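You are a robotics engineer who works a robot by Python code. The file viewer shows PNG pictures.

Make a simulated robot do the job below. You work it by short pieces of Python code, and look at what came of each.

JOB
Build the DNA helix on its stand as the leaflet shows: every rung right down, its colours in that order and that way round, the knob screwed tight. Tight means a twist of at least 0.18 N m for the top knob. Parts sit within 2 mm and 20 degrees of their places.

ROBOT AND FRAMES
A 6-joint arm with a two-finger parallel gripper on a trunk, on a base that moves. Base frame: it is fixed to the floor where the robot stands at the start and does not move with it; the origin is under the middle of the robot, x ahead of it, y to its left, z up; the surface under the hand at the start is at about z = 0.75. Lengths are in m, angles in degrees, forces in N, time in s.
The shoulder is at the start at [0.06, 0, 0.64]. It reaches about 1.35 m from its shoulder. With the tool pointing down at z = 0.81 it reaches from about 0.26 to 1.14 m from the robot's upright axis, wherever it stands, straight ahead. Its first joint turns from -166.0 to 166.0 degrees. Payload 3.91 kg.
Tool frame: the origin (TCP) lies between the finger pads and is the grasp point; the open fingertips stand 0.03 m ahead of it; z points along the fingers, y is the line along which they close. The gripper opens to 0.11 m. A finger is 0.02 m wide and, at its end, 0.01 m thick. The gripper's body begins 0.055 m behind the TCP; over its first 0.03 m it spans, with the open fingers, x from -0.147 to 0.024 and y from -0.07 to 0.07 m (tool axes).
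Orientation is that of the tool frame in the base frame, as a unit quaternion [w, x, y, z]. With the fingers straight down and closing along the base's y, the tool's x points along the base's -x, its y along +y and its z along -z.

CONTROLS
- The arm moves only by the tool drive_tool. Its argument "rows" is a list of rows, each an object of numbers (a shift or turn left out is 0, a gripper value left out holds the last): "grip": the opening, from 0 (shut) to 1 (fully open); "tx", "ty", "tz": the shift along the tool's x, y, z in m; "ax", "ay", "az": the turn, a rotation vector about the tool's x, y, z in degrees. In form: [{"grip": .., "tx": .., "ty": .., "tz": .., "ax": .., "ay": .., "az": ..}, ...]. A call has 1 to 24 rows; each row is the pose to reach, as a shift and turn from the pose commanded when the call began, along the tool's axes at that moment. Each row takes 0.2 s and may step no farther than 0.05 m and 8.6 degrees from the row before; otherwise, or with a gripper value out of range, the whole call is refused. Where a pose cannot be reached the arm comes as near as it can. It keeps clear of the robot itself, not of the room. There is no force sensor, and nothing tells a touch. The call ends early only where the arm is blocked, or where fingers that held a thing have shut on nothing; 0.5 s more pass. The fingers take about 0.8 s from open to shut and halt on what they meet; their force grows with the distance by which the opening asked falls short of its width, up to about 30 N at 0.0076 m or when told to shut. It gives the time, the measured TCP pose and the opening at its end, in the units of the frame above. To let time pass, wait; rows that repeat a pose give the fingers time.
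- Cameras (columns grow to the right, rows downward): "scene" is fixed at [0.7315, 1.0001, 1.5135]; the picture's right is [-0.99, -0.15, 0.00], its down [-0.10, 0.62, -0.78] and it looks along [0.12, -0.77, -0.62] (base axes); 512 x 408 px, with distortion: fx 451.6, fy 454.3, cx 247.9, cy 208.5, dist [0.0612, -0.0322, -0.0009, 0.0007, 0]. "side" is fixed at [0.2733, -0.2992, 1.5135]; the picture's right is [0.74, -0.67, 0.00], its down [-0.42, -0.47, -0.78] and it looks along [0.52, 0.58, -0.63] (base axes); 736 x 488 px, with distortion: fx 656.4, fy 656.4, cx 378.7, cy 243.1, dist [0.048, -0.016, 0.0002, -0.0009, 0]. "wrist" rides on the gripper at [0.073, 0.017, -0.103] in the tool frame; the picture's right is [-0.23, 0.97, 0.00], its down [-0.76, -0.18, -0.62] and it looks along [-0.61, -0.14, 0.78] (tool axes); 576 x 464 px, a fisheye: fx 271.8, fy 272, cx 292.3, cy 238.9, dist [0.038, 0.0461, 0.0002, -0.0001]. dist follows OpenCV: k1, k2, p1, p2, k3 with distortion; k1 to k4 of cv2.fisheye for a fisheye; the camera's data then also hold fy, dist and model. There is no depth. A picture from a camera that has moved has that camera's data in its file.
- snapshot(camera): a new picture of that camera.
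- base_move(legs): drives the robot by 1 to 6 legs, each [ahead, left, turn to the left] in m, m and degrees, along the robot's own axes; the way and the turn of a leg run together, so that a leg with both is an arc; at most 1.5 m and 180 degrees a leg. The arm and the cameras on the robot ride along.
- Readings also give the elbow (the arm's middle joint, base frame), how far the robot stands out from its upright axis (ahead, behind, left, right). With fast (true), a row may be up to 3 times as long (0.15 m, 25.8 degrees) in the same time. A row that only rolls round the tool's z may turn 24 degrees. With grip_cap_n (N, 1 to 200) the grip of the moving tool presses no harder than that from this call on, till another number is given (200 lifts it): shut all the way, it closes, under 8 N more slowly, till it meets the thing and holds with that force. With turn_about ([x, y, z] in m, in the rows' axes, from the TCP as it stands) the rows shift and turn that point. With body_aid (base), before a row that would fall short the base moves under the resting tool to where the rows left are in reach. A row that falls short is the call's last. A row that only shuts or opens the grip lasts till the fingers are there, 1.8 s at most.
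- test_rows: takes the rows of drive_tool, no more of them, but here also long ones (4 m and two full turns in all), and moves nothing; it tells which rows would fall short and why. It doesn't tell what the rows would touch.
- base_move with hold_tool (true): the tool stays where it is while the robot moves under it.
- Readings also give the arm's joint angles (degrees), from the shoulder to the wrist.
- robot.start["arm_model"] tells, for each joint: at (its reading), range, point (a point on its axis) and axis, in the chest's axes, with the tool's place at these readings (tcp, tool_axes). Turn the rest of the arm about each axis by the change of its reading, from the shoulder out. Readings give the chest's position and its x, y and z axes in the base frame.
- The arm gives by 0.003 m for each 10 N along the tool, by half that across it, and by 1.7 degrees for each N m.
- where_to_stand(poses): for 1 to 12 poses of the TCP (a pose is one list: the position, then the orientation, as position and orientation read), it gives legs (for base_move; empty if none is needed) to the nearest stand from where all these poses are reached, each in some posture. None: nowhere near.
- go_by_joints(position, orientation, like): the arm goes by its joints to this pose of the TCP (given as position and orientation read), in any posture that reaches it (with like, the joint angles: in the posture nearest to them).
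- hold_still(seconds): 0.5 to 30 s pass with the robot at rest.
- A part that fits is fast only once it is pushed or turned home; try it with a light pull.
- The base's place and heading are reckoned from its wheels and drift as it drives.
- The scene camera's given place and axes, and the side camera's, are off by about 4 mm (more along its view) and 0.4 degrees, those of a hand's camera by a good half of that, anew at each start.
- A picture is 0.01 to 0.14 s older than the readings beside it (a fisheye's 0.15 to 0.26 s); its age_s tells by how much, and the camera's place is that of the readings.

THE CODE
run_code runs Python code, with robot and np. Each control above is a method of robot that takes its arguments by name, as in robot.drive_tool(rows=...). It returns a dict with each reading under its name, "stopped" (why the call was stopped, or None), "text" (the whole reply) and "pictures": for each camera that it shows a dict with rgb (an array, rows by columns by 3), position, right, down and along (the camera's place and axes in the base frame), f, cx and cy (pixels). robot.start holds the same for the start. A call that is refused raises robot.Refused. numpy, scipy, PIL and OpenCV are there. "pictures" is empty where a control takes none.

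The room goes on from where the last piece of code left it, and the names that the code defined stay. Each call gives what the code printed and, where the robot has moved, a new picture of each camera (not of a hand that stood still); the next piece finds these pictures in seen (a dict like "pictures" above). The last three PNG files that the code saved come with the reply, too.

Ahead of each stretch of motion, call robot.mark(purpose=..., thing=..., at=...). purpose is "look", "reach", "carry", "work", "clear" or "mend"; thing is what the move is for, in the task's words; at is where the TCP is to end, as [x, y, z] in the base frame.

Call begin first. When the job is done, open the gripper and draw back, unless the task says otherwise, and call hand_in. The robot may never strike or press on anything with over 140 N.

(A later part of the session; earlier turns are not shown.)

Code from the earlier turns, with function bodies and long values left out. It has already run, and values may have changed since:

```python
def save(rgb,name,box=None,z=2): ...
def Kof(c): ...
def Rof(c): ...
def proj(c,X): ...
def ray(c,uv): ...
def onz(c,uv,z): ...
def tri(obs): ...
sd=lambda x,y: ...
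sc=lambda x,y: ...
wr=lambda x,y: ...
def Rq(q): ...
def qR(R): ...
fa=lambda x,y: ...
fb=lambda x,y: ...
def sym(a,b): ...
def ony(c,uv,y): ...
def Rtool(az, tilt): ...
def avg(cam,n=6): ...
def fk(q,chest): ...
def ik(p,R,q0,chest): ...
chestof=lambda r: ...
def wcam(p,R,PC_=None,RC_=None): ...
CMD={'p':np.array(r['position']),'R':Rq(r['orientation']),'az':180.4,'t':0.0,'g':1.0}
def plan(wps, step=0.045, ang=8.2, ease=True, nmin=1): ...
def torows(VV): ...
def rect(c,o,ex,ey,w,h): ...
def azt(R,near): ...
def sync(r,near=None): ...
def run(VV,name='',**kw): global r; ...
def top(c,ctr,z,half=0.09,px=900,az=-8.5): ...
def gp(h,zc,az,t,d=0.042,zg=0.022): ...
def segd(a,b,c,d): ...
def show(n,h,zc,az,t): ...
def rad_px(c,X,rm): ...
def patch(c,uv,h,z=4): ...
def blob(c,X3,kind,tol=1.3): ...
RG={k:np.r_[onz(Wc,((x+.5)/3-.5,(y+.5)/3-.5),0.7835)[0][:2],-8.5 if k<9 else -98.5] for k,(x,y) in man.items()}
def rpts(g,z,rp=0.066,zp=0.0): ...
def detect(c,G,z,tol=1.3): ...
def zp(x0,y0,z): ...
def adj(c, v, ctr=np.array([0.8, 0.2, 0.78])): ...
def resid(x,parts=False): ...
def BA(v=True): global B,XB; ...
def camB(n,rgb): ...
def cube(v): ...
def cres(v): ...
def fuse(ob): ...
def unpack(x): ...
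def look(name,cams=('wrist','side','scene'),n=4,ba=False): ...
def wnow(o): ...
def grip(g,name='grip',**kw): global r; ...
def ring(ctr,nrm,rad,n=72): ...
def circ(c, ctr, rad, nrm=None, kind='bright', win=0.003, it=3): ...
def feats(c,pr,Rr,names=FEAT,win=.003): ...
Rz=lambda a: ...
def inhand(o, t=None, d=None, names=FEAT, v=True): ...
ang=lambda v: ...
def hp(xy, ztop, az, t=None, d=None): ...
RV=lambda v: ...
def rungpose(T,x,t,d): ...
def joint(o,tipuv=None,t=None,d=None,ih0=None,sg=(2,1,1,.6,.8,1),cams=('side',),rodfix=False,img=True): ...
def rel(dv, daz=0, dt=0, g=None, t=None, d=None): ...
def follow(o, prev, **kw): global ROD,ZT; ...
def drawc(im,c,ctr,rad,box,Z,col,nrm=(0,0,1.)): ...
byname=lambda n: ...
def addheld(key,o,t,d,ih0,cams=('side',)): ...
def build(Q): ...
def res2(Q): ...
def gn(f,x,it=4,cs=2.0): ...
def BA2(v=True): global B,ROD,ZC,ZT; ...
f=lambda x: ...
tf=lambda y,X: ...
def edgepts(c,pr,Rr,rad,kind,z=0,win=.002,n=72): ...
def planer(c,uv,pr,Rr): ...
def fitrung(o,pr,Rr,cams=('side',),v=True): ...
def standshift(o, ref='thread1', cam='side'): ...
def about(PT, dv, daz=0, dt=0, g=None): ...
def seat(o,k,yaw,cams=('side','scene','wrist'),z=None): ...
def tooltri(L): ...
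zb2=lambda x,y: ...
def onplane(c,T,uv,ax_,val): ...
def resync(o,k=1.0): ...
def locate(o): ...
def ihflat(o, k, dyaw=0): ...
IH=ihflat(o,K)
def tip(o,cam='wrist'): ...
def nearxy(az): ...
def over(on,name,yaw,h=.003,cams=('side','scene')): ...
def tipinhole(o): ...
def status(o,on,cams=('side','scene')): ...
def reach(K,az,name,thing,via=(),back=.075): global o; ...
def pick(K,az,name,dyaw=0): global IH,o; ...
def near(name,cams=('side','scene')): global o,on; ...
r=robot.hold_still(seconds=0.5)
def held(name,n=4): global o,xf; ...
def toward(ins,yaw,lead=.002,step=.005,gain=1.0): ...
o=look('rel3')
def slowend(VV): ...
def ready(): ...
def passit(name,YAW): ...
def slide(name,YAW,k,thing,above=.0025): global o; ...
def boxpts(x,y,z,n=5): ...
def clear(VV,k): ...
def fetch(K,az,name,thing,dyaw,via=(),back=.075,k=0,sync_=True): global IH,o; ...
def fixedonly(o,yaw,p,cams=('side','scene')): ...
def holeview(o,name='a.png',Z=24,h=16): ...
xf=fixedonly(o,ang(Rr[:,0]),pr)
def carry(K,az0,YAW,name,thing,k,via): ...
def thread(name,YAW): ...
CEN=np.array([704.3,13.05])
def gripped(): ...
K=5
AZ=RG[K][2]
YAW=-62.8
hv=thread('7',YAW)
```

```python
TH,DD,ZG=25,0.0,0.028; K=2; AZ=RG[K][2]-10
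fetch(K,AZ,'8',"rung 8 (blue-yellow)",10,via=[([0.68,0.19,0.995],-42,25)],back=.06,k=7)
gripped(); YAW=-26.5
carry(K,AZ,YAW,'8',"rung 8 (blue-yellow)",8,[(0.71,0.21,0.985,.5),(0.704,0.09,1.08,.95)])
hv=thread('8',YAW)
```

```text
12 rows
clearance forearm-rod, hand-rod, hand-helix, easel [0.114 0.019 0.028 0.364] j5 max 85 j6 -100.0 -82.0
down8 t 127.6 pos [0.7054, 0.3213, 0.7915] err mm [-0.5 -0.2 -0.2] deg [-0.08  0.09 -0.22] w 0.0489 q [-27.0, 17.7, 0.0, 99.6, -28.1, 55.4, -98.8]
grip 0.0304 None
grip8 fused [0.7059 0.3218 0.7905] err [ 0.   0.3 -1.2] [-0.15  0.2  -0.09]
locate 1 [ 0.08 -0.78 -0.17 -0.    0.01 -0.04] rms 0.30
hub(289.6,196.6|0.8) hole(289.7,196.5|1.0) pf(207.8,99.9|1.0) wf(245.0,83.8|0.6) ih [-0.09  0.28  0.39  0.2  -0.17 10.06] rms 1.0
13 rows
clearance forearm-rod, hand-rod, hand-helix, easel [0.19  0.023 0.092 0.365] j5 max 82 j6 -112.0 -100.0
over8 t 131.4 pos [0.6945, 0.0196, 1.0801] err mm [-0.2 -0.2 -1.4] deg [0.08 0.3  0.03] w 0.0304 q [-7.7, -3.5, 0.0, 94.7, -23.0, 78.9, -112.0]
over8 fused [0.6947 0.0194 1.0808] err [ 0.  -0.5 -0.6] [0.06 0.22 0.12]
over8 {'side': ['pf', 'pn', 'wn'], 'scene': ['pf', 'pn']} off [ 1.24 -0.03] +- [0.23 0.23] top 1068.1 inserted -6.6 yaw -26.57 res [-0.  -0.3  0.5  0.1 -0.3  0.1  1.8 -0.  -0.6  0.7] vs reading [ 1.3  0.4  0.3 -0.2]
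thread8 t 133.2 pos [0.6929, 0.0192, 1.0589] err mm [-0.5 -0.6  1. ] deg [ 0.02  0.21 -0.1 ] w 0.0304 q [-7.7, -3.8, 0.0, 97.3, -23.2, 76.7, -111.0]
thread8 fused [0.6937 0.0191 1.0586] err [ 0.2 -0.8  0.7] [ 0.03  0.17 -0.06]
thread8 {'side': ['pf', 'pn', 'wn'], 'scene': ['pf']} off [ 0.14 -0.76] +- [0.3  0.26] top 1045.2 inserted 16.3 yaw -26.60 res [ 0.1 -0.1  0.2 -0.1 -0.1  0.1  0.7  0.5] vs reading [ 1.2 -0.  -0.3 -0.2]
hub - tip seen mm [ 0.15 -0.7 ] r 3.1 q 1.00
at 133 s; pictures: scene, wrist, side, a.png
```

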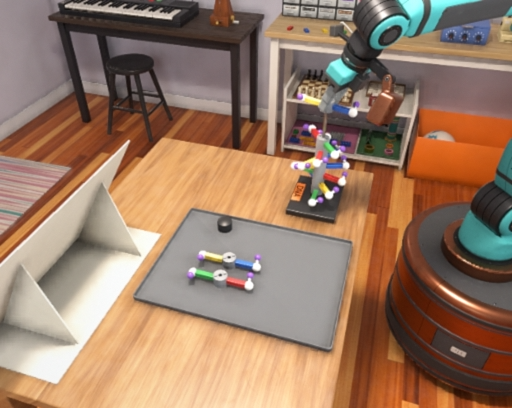

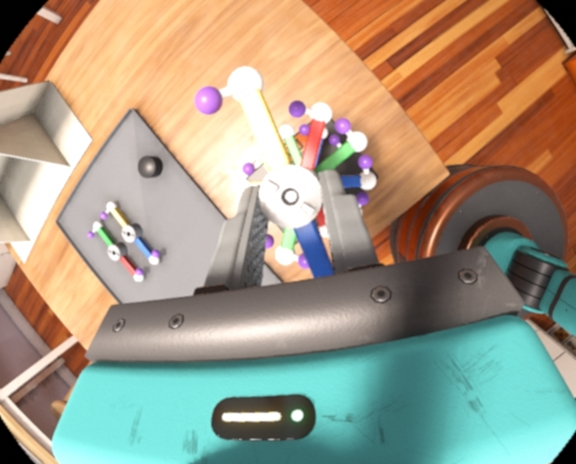

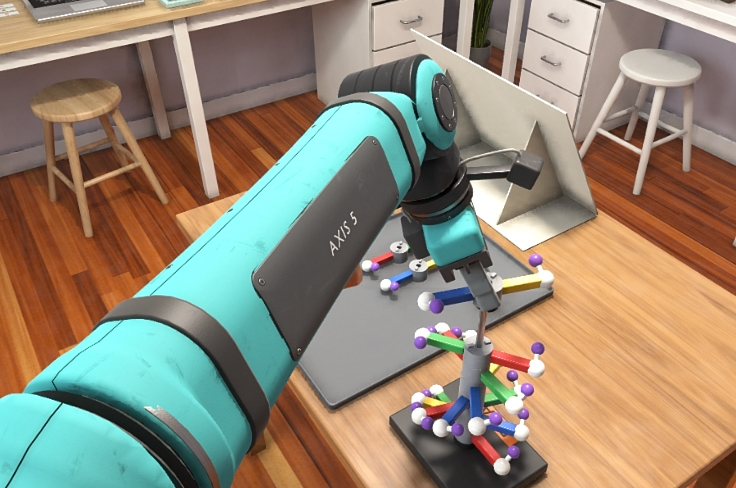

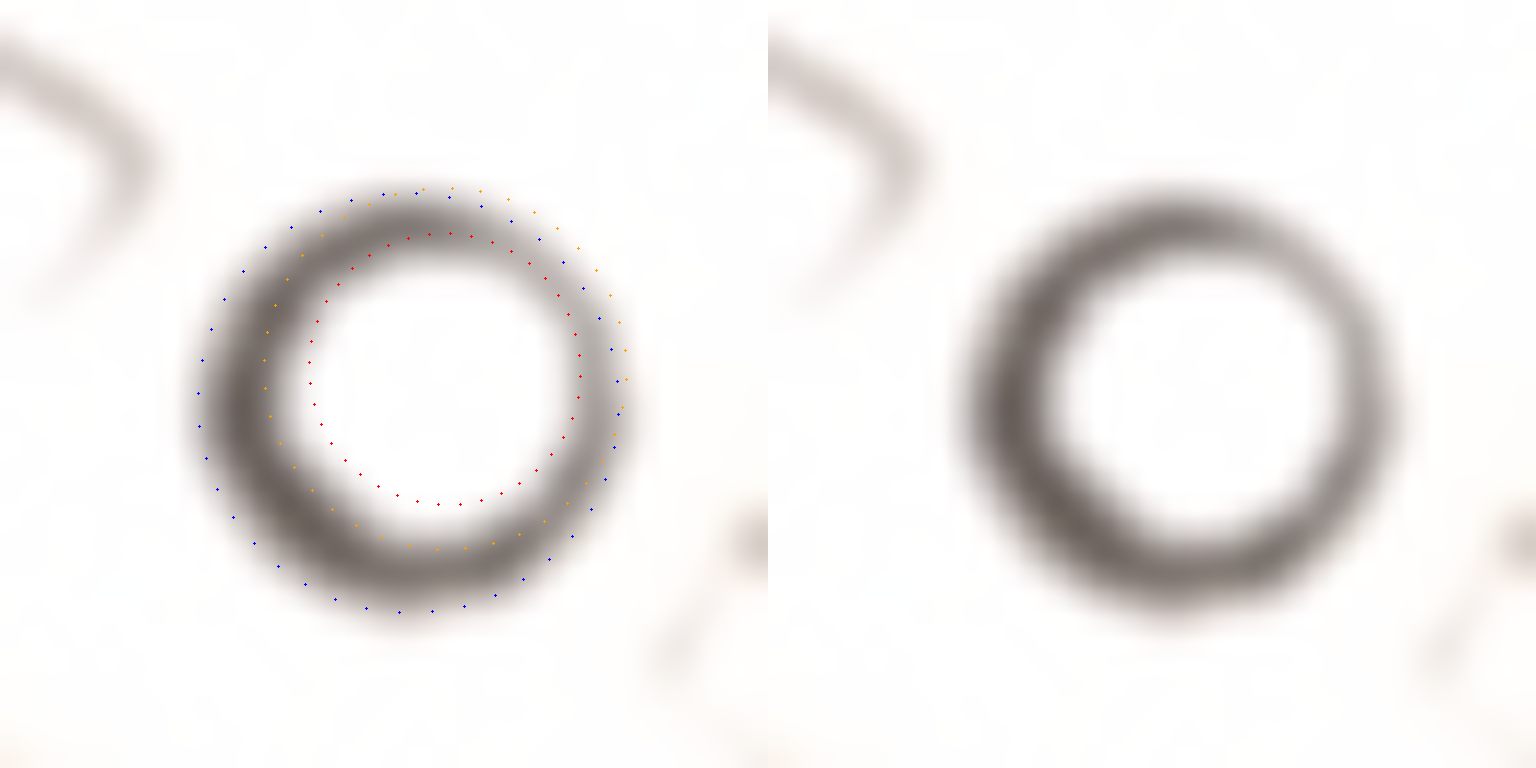

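```python
xf[:2]=CEN+.7*hv[0]+.3*(xf[:2]-CEN)
passit('8',YAW); x8=slide('8',YAW,8,"rung 8 (blue-yellow)",above=.002)
```

```text
pass8 t 134.2 pos [0.694, 0.0199, 1.0487] err mm [ 0.7 -0.6  0.1] deg [-0.13  0.12 -0.25] w 0.0304 q [-7.8, -3.7, 0.0, 98.3, -23.4, 75.8, -110.4]
pass8 fused [0.6939 0.02   1.0482] err [ 0.6 -0.5 -0.4] [-0.08  0.09 -0.15]
pass8 {'side': ['pf', 'pn', 'wn'], 'scene': ['pf', 'pn']} off [-0.15  0.21] +- [0.24 0.24] top 1035.8 inserted 25.7 yaw -26.57 res [ 0.1 -0.  -0.2  0.2 -0.3  0.1  0.8  0.7 -1.4 -0.7] vs reading [ 0.7 -0.   0.6 -0.2]
slide8 t 136.0 pos [0.6932, 0.0199, 0.9889] err mm [-0.2 -0.4  0.9] deg [-0.04  0.11 -0.16] w 0.0304 q [-7.8, -3.4, 0.0, 104.2, -24.2, 70.1, -107.7]
slide8 fused [0.6937 0.02   0.9895] err [ 0.2 -0.3  1.5] [-0.07  0.11 -0.14]
slide8 {'side': ['pf', 'pn', 'wn'], 'scene': ['pf', 'pn']} off [-0.15 -0.08] +- [0.23 0.21] top 976.3 inserted 85.2 yaw -26.57 res [-0.4  0.2  1.  -0.6 -0.3  0.   1.7  0.5 -0.2  0.3] vs reading [ 0.9 -0.3 -0.2 -0.2]
grip 0.0484 None
rel8 fused [0.693  0.021  0.9891] err [-0.4  0.7  1.1] [-0.1   0.15 -0.28]
rung 8 {'side': ['pf', 'pn'], 'scene': ['pf', 'pn']} xy [703.7  12.3] top 973.0 +-0.3 less k*24: 781.0 yaw -26.9 rms 0.6
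at 137 s; pictures: scene, wrist, side, a.png, b.png
```

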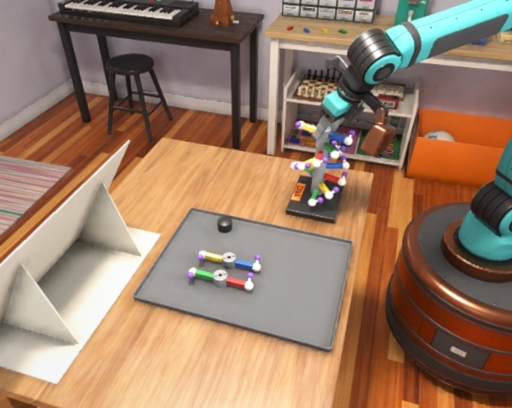

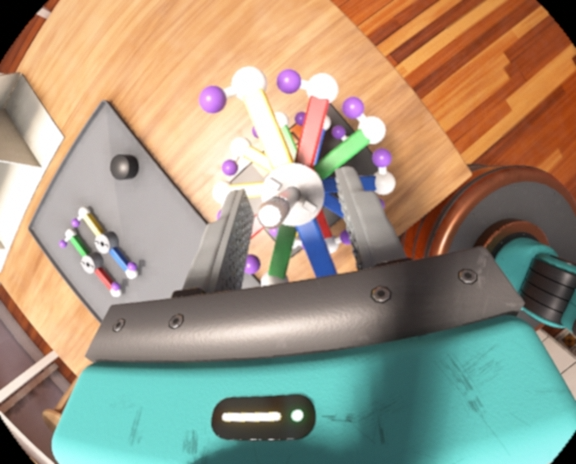

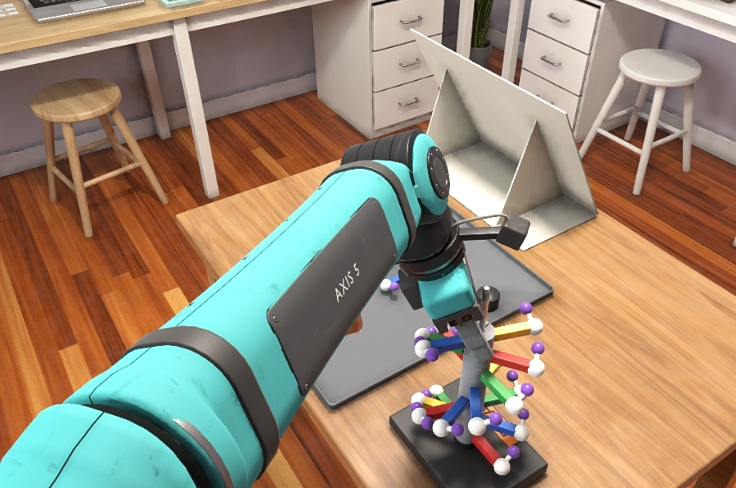

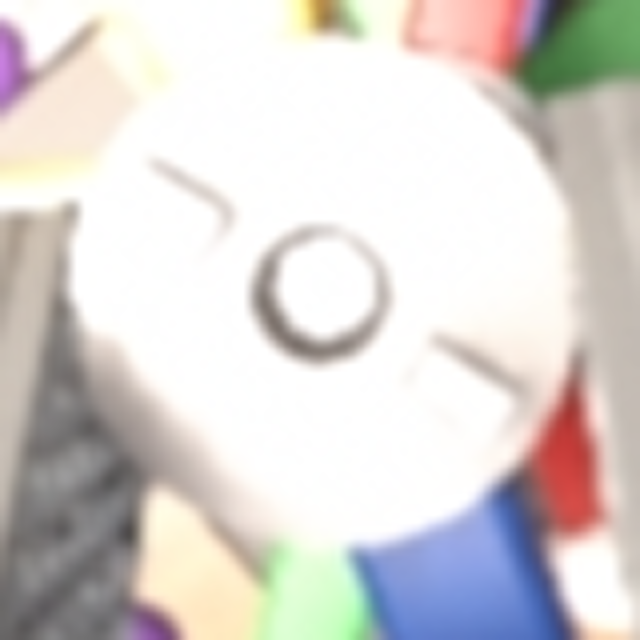

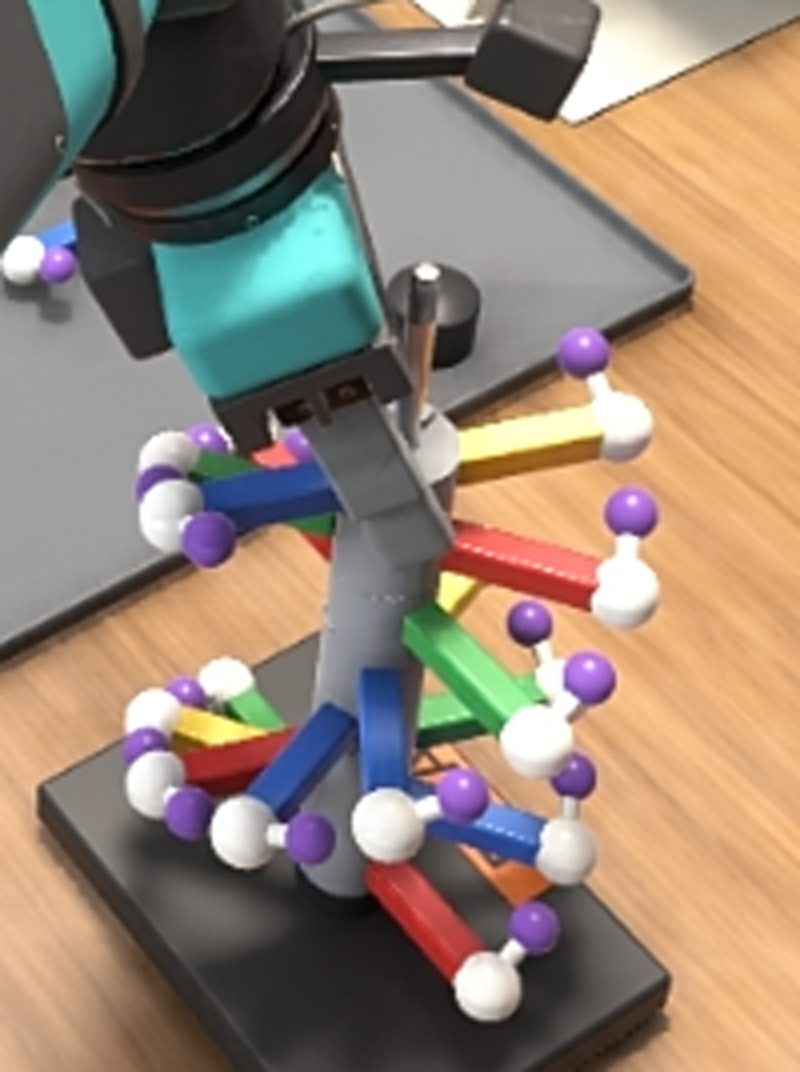

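```python
TH,DD,ZG=20,0.0,0.027; K=6; AZ=RG[K][2]-15
fetch(K,AZ,'9',"rung 9 (blue-yellow)",15,via=[([0.73,0.17,1.03],-31,23),([0.845,0.30,0.885],-24,20)],back=.07,k=8)
gripped(); YAW=9.3
carry(K,AZ,YAW,'9',"rung 9 (blue-yellow)",9,[(0.80,0.21,0.985,.5),(0.715,0.08,1.08,.95)])
hv=thread('9',YAW)
```

```text
14 rows
clearance forearm-rod, hand-rod, hand-helix, easel [0.126 0.016 0.03  0.188] j5 max 77 j6 -111.0 -107.0
down9 t 140.0 pos [0.8777, 0.2978, 0.7924] err mm [-1.4 -1.5  0.8] deg [-0.18 -0.06  0.14] w 0.0484 q [-16.5, 28.8, 0.0, 81.6, -20.2, 61.0, -110.5]
grip 0.0298 None
grip9 fused [0.8789 0.299  0.7921] err [-0.2 -0.3  0.5] [-0.02 -0.23  0.1 ]
locate 2 [-0.29  1.13 -0.89 -0.02  0.08 -0.04] rms 0.63
hub(290.2,198.2|0.8) hole(290.2,198.1|1.0) pf(197.2,108.1|1.0) wf(233.3,86.9|0.6) ih [ 0.5   0.21 -0.62  0.    0.15 15.09] rms 1.1
14 rows
clearance forearm-rod, hand-rod, hand-helix, easel [0.13  0.021 0.089 0.191] j5 max 75 j6 -148.0 -111.0
over9 t 144.3 pos [0.6942, 0.0112, 1.0808] err mm [-0.4 -2.6 -1.7] deg [-0.02 -0.07 -0.03] w 0.0298 q [-3.0, -5.8, 0.0, 96.3, -10.6, 72.2, -148.0]
over9 fused [0.6941 0.0123 1.0811] err [-0.5 -1.5 -1.4] [-0.03  0.   -0.05]
over9 {'side': ['pn', 'wn'], 'scene': ['pf']} off [ 0.68 -1.53] +- [0.33 0.43] top 1066.6 inserted -5.1 yaw 8.89 res [ 0.3 -0.2 -0.6  0.3  0.3  0.2] vs reading [ 1.2 -0.  -0.6 -0.4]
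thread9 t 145.7 pos [0.6941, 0.0136, 1.0607] err mm [ 0.2 -1.7  0.3] deg [-0.21  0.07  0.02] w 0.0298 q [-3.1, -5.9, 0.0, 98.6, -10.7, 70.1, -147.9]
thread9 fused [0.6944 0.0136 1.0605] err [ 0.4 -1.7  0.1] [-0.2   0.09 -0.02]
thread9 {'side': ['pn'], 'scene': ['pf', 'pn']} off [0.66 0.44] +- [0.28 0.4 ] top 1045.9 inserted 15.6 yaw 9.30 res [ 0.7 -0.4  0.5 -0.2  0.6  1.1] vs reading [ 0.9  0.7 -0.6 -0.4]
hub - tip seen mm [0.53 0.5 ] r 3.0 q 0.62
at 146 s; pictures: scene, wrist, side, a.png
```

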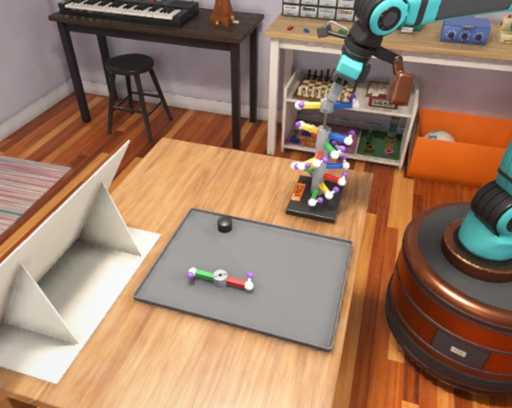

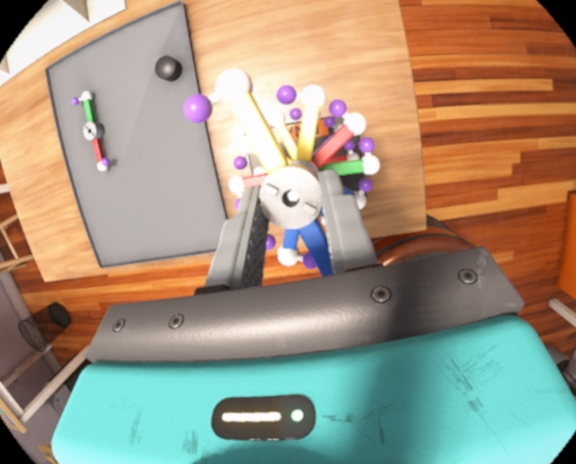

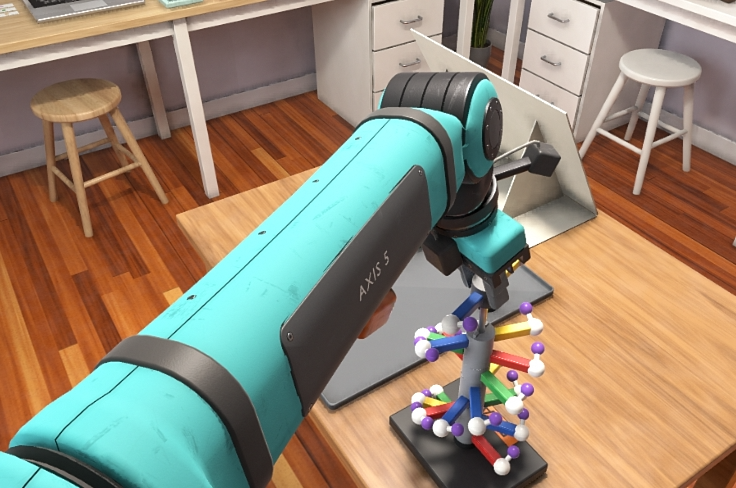

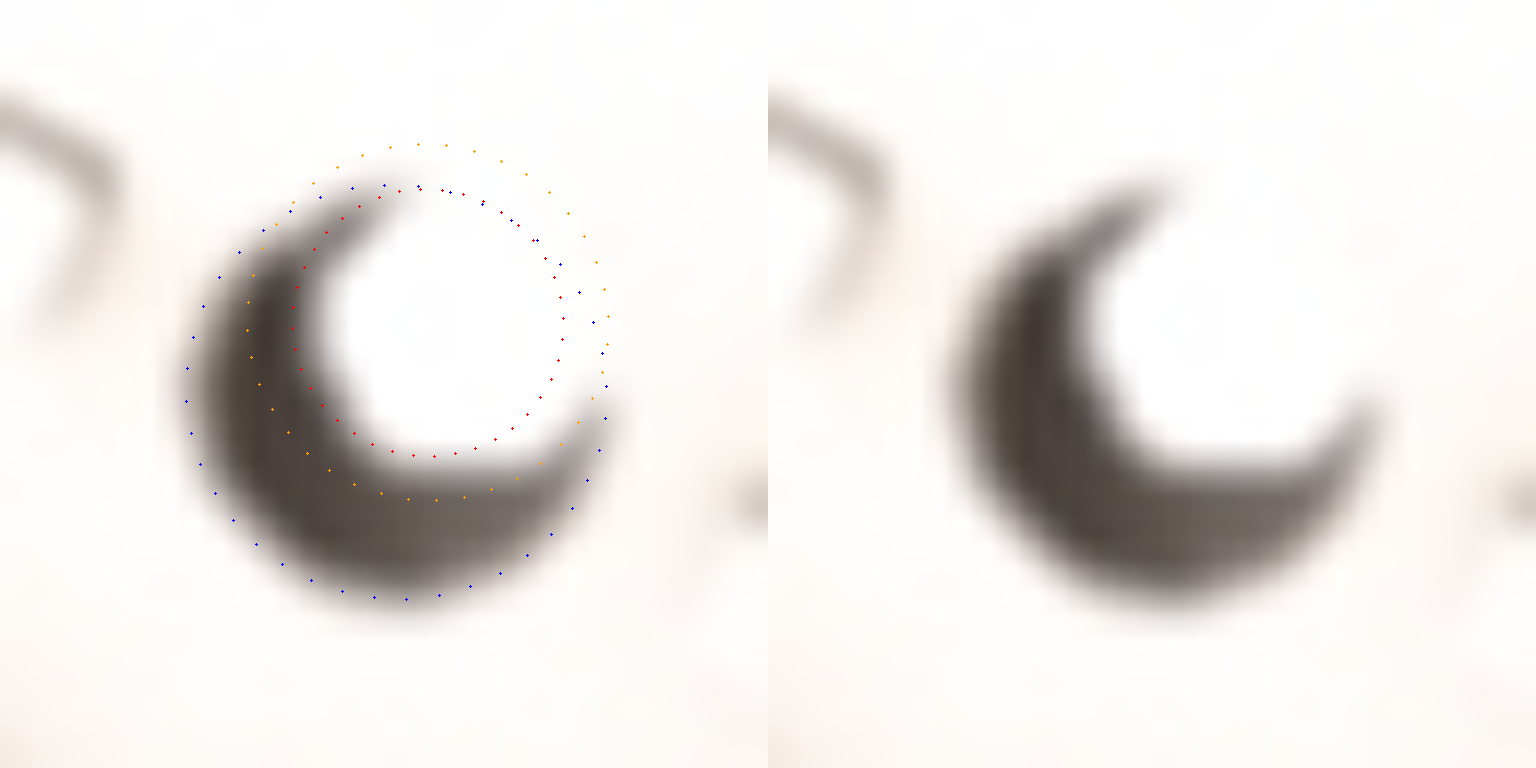

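```python
xf[:2]=CEN+.7*hv[0]+.3*(xf[:2]-CEN)
passit('9',YAW); x9=slide('9',YAW,9,"rung 9 (blue-yellow)",above=.002)
```

```text
pass9 t 146.6 pos [0.6925, 0.0135, 1.0551] err mm [-0.8 -1.3  4.6] deg [-0.11 -0.3   0.04] w 0.0298 q [-3.2, -6.0, 0.0, 99.3, -10.9, 69.2, -147.6]
pass9 fused [0.6933 0.0135 1.055 ] err [-0.  -1.3  4.5] [-0.11 -0.26 -0.  ]
pass9 {'side': ['pn', 'wn'], 'scene': ['pf', 'pn']} off [0.32 0.1 ] +- [0.28 0.39] top 1040.4 inserted 21.1 yaw 9.12 res [ 0.8 -0.4 -0.6 -0.   0.4  0.3  1.2  0.7] vs reading [ 1.5  0.4 -0.6 -0.6]
Traceback (most recent call last):
  File "code75", line 3, in <module>
    passit('9',YAW); x9=slide('9',YAW,9,"rung 9 (blue-yellow)",above=.002)
    ~~~~~~^^^^^^^^^
  File "code60", line 5, in passit
    assert ZTF+24-xf[2]>23.3,'caught'
           ^^^^^^^^^^^^^^^^^
AssertionError: caught
at 147 s; pictures: scene, wrist, side, a.png
```

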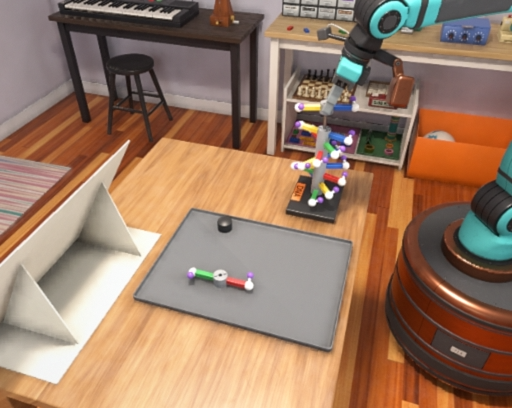

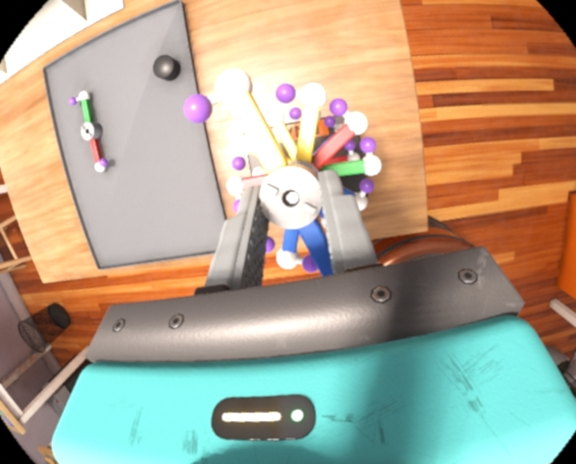

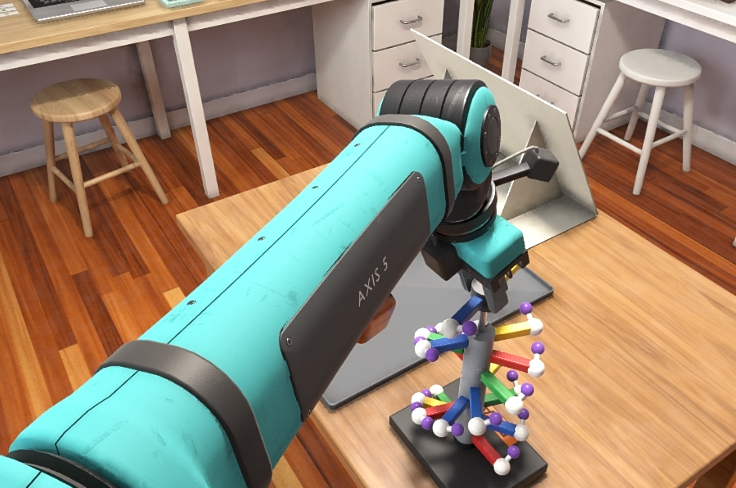

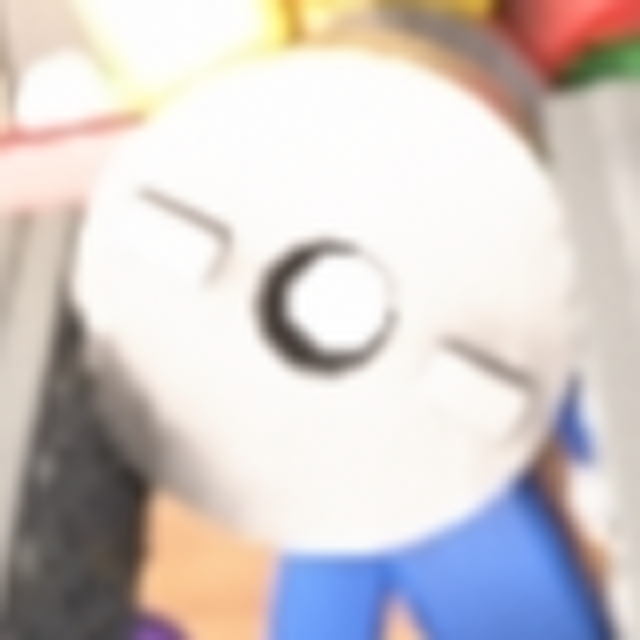

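```python
hv=holeview(o,'b.png'); e=-hv[0]*1e-3; e=e/np.linalg.norm(e)*(np.linalg.norm(e)+.0004)
run(np.array([np.r_[w[0],w[1],w[2],0] for w in (rel([*(e*.4),.002]),rel([*(e*.8),.003]),rel([*e,.003]),rel([*e,.0015]),rel([*e,-.001]))]),'pass9b')
held('pass9b'); holeview(o)
```

```text
hub - tip seen mm [0.47 0.44] r 3.1 q 0.81
pass9b t 147.8 pos [0.6926, 0.0139, 1.0544] err mm [ 0.  -0.2  4.9] deg [-0.   -0.3   0.06] w 0.0297 q [-3.1, -6.1, 0.0, 99.5, -10.8, 69.0, -147.7]
pass9b fused [0.693  0.0138 1.055 ] err [ 0.4 -0.3  5.5] [-0.02 -0.35  0.04]
pass9b {'side': ['pn', 'wn'], 'scene': ['pf', 'pn']} off [-0.68  0.32] +- [0.28 0.39] top 1040.4 inserted 21.1 yaw 9.33 res [ 1.1 -0.5 -1.   0.  -0.1  0.5  2.1  0.6] vs reading [ 0.8  0.3 -0.7 -0.4]
hub - tip seen mm [-0.24  0.55] r 3.1 q 0.69
at 148 s; pictures: scene, wrist, side, b.png, a.png
```

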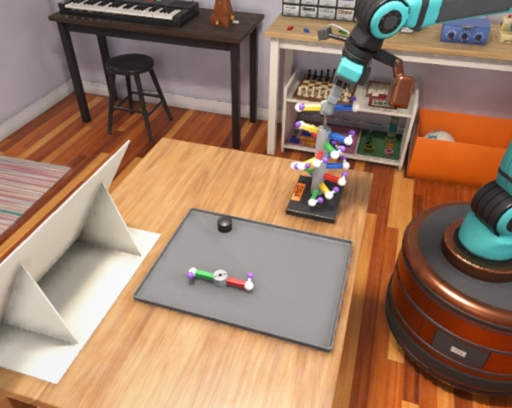

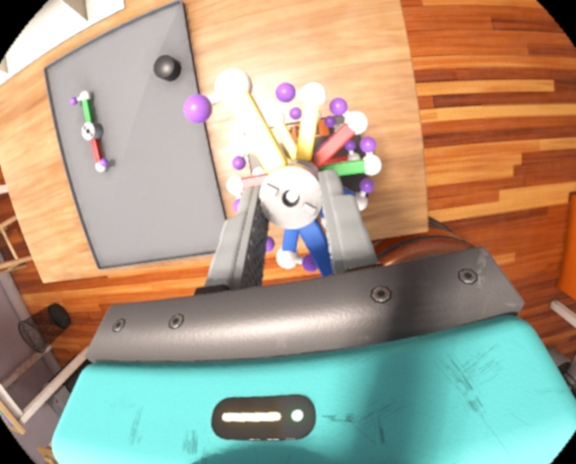

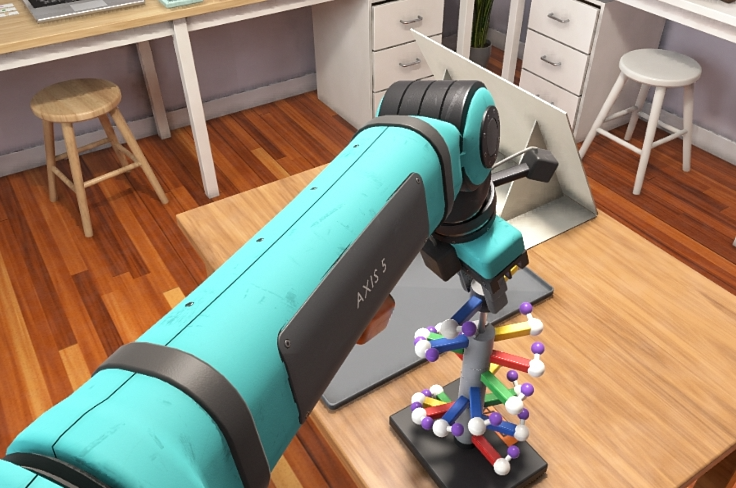

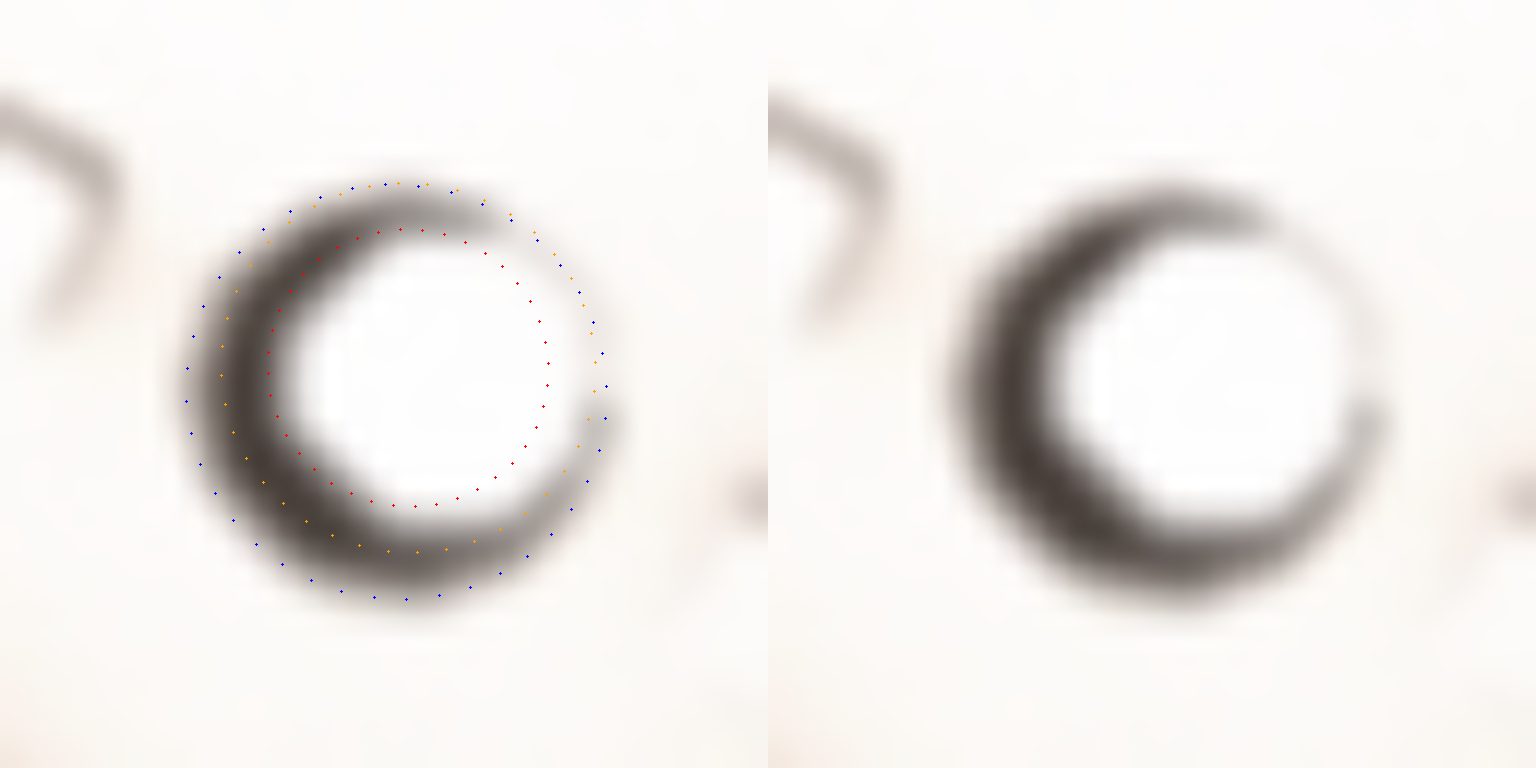

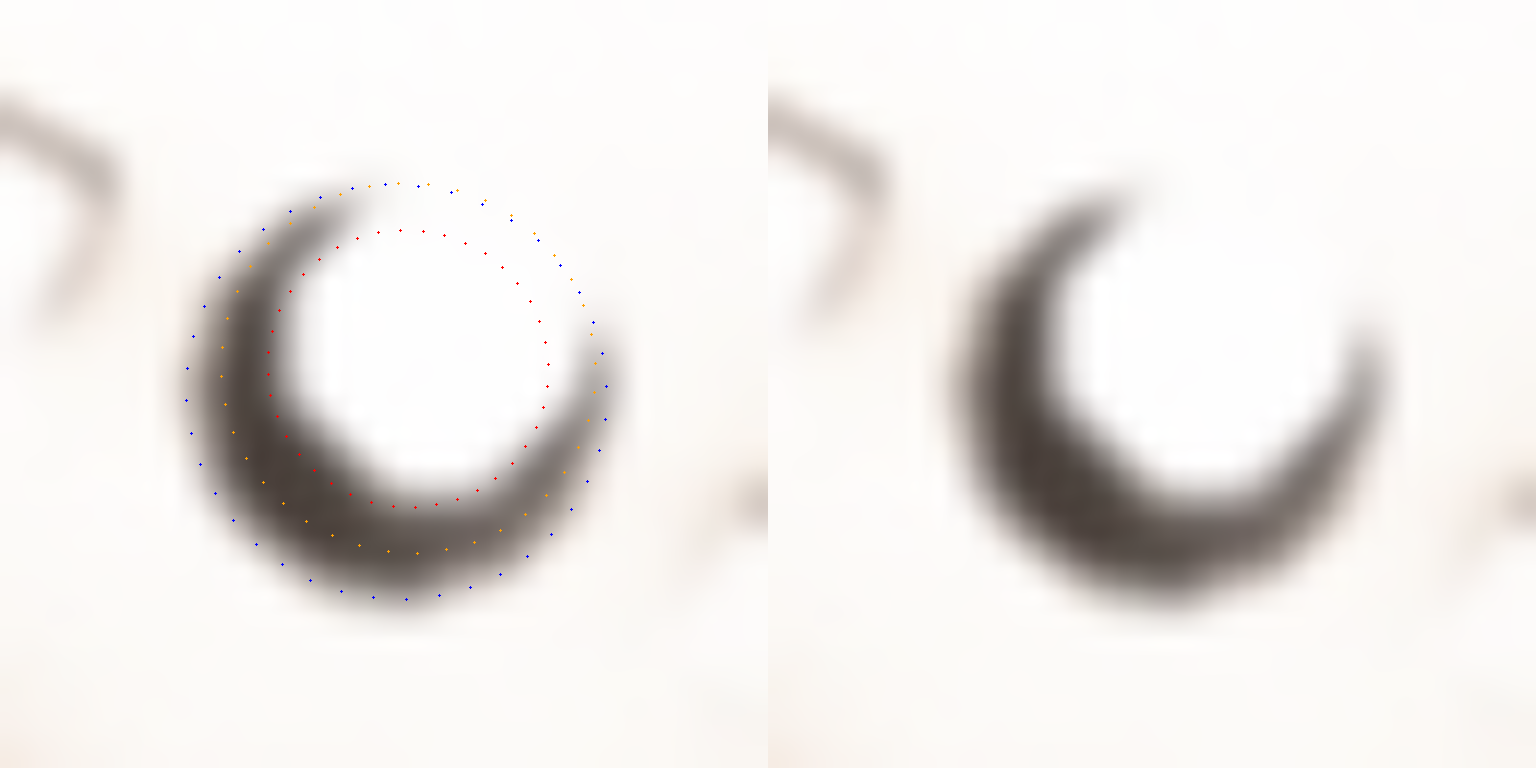

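```python
run(np.array([np.r_[w[0],w[1],w[2],0] for w in (rel([.0001,-.0003,.0035]),rel([.0002,-.0008,.0042]),rel([.0003,-.0013,.004]),rel([.0003,-.0014,.003]),rel([.0003,-.0014,.0015]))]),'pass9c')
held('pass9c'); holeview(o)
```

```text
pass9c t 149.1 pos [0.693, 0.0129, 1.0503] err mm [ 0.1  0.2 -0.7] deg [-0.08  0.06 -0.07] w 0.0297 q [-3.0, -6.1, 0.0, 99.8, -10.5, 69.0, -147.9]
pass9c fused [0.6931 0.013  1.05  ] err [ 0.2  0.3 -1. ] [-0.05  0.03  0.  ]
pass9c {'side': ['pn', 'wn'], 'scene': ['pf', 'pn']} off [-0.26 -0.74] +- [0.27 0.37] top 1036.6 inserted 24.9 yaw 9.64 res [ 0.7 -0.2 -0.9 -0.   0.1 -0.   0.9  1.1] vs reading [ 1.3  0.1  0.7 -0. ]
hub - tip seen mm [-0.08 -0.21] r 3.1 q 1.00
at 149 s; pictures: scene, wrist, side, a.png
```

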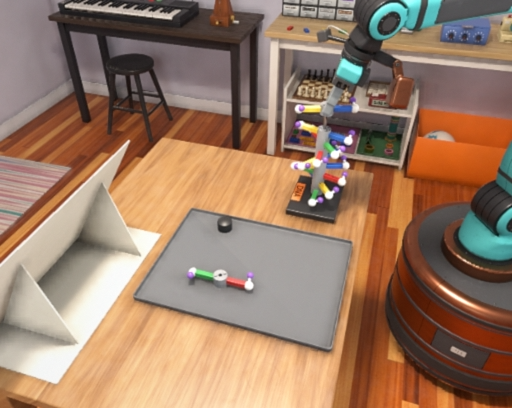

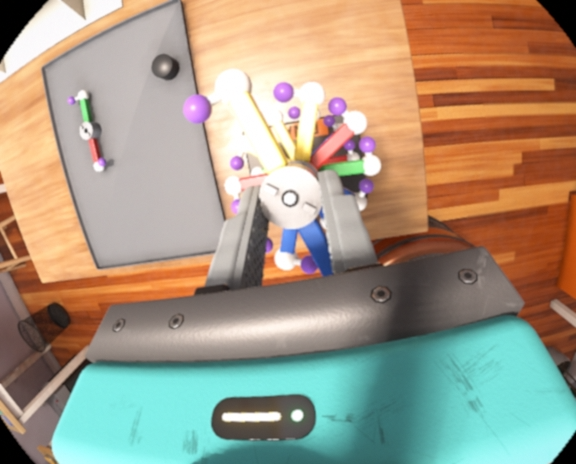

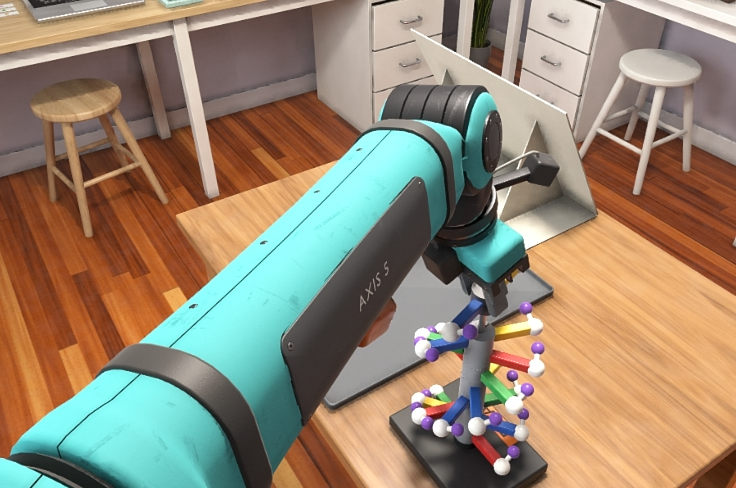

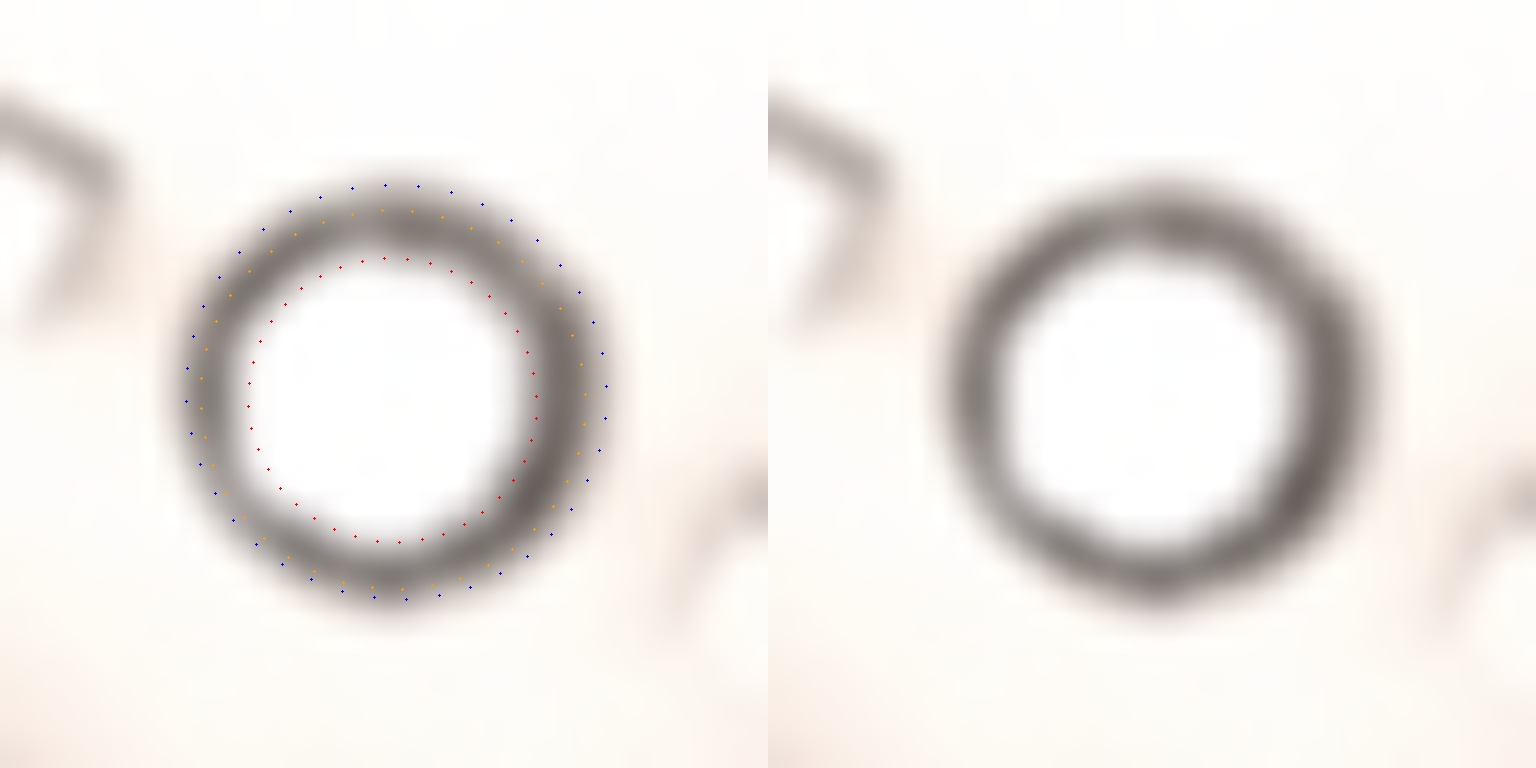

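```python
xf[:2]=CEN+[-.1,-.3]
x9=slide('9',YAW,9,"rung 9 (blue-yellow)",above=.002)
```

```text
slide9 t 150.4 pos [0.6941, 0.0126, 1.0141] err mm [ 1.1 -0.5  0.5] deg [-0.18  0.29  0.24] w 0.0297 q [-3.0, -5.8, 0.0, 103.4, -10.9, 65.4, -147.1]
slide9 fused [0.694  0.0135 1.0137] err [1.  0.4 0.2] [-0.13  0.26  0.28]
slide9 {'side': ['pn'], 'scene': ['pf']} off [ 0.82 -0.25] +- [0.32 0.37] top 999.0 inserted 62.5 yaw 9.66 res [-0.   0.   0.1 -0.1] vs reading [ 1.5  0.1 -0.7  0. ]
grip 0.0487 None
rel9 fused [0.6951 0.0132 1.0133] err [ 2.1  0.2 -0.2] [-0.05 -0.28  0.36]
rung 9 {'side': ['pn'], 'scene': ['pf', 'pn']} xy [704.   12.5] top 996.6 +-0.3 less k*24: 780.6 yaw 9.5 rms 0.4
at 151 s; pictures: scene, wrist, side, b.png
```

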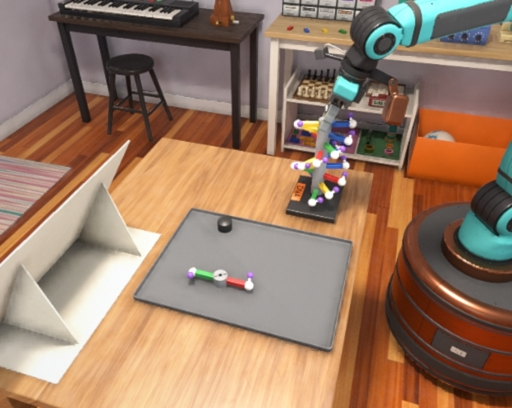

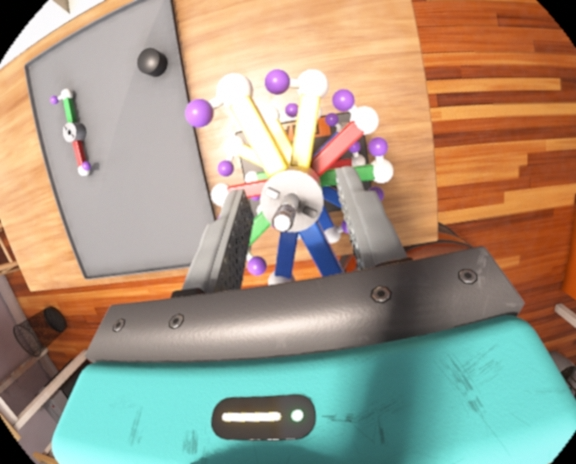

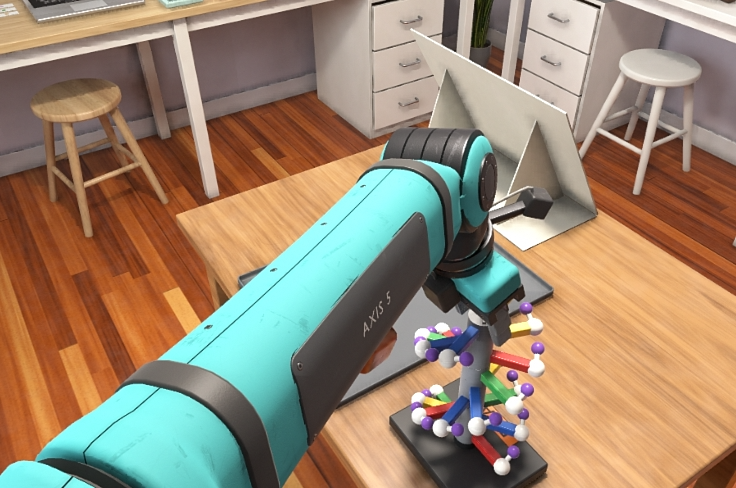

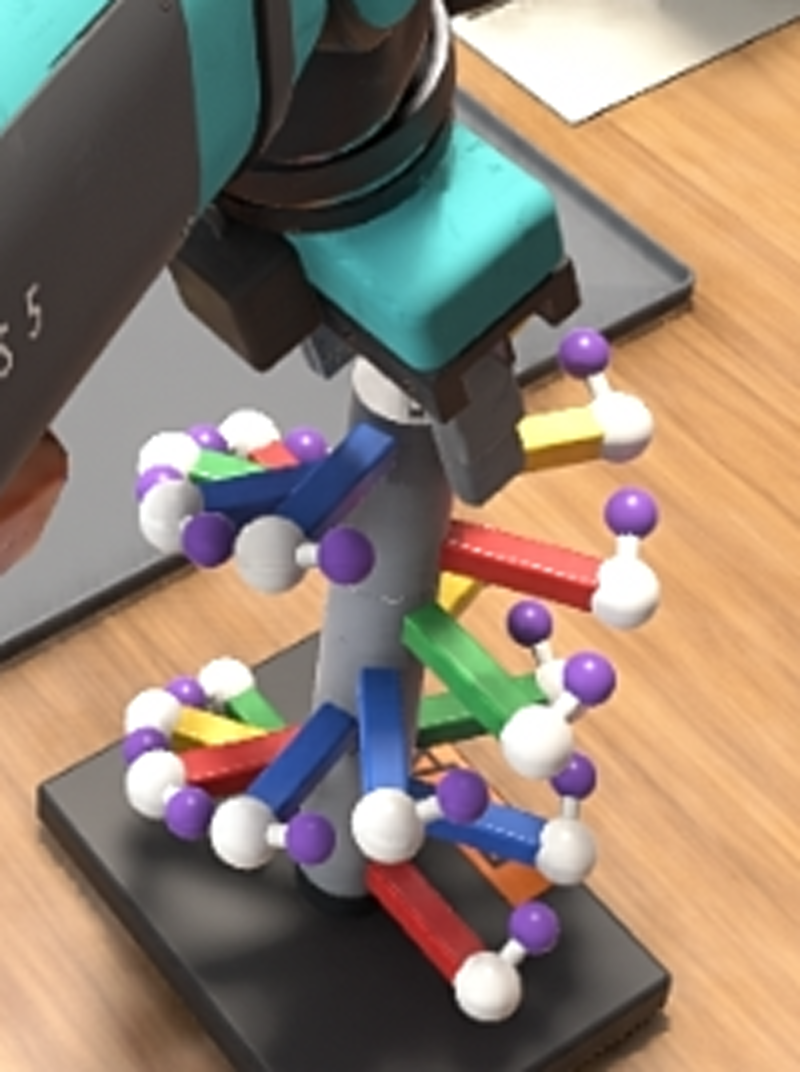

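```python
TH,DD,ZG=12,0.0,0.026; K=7; AZ=RG[K][2]-180+22
fetch(K,AZ,'10',"rung 10 (red-green)",-22,via=[([0.72,0.17,1.06],-55,17),([0.875,0.34,0.90],-146,12)],back=.075,k=9)
gripped(); YAW=-134.6
CMD['p']=CMD['p']+[0,-.001,0]
carry(K,AZ,YAW,'10',"rung 10 (red-green)",10,[(0.80,0.25,0.99,.65),(0.715,0.11,1.085,1.0)])
hv=thread('10',YAW)
```

```text
24 rows
clearance forearm-rod, hand-rod, hand-helix, easel [0.096 0.019 0.028 0.039] j5 max 101 j6 -147.0 21.0
down10 t 156.3 pos [0.9, 0.3539, 0.79] err mm [-0.3 -0.4 -1.7] deg [-0.05  0.25  0.16] w 0.0487 q [-13.6, 42.2, 0.0, 57.8, 4.3, 91.0, 20.7]
grip 0.029 None
grip10 fused [0.9012 0.3523 0.7916] err [ 0.9 -2.  -0.1] [-0.02 -0.25  0.18]
Traceback (most recent call last):
  File "code38", line 8, in locate
    v,_=gn(f,np.zeros(6)); print('locate',len(D),v.round(2),'rms %.2f'%np.sqrt((f(v)**2).mean())); o['Tj']=(o['T'][0]+v[:3]*1e-3,RV(v[3:])@o['T'][1]); return o['Tj']
        ~~^^^^^^^^^^^^^^^
  File "code25", line 4, in gn
    r0=f(x); J=np.array([(f(x+e*1e-3)-r0)/1e-3 for e in np.eye(len(x))]).T; dx=np.zeros(len(x)); w=np.ones(len(r0))
  File "code38", line 7, in <lambda>
    f=lambda v:np.r_[((proj(wcam(o['T'][0]+v[:3]*1e-3,RV(v[3:])@o['T'][1],B['PC'],B['RC']),X)-U)/.3).ravel(),v/[1,1,1,.15,.15,.15]]
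                       ~~~~^^^^^^^^^^^^^^^^^^^^^^^^^^^^^^^^^^^^^^^^^^^^^^^^^^^^^^^^^^^^^^^^^^
  File "code2", line 9, in proj
    X=np.atleast_2d(np.array(X,float)); Y=(X-np.array(c['position']))@Rof(c)
                                           ~^~~~~~~~~~~~~~~~~~~~~~~~
ValueError: operands could not be broadcast together with shapes (1,0) (3,)
at 158 s; pictures: scene, wrist, side
```

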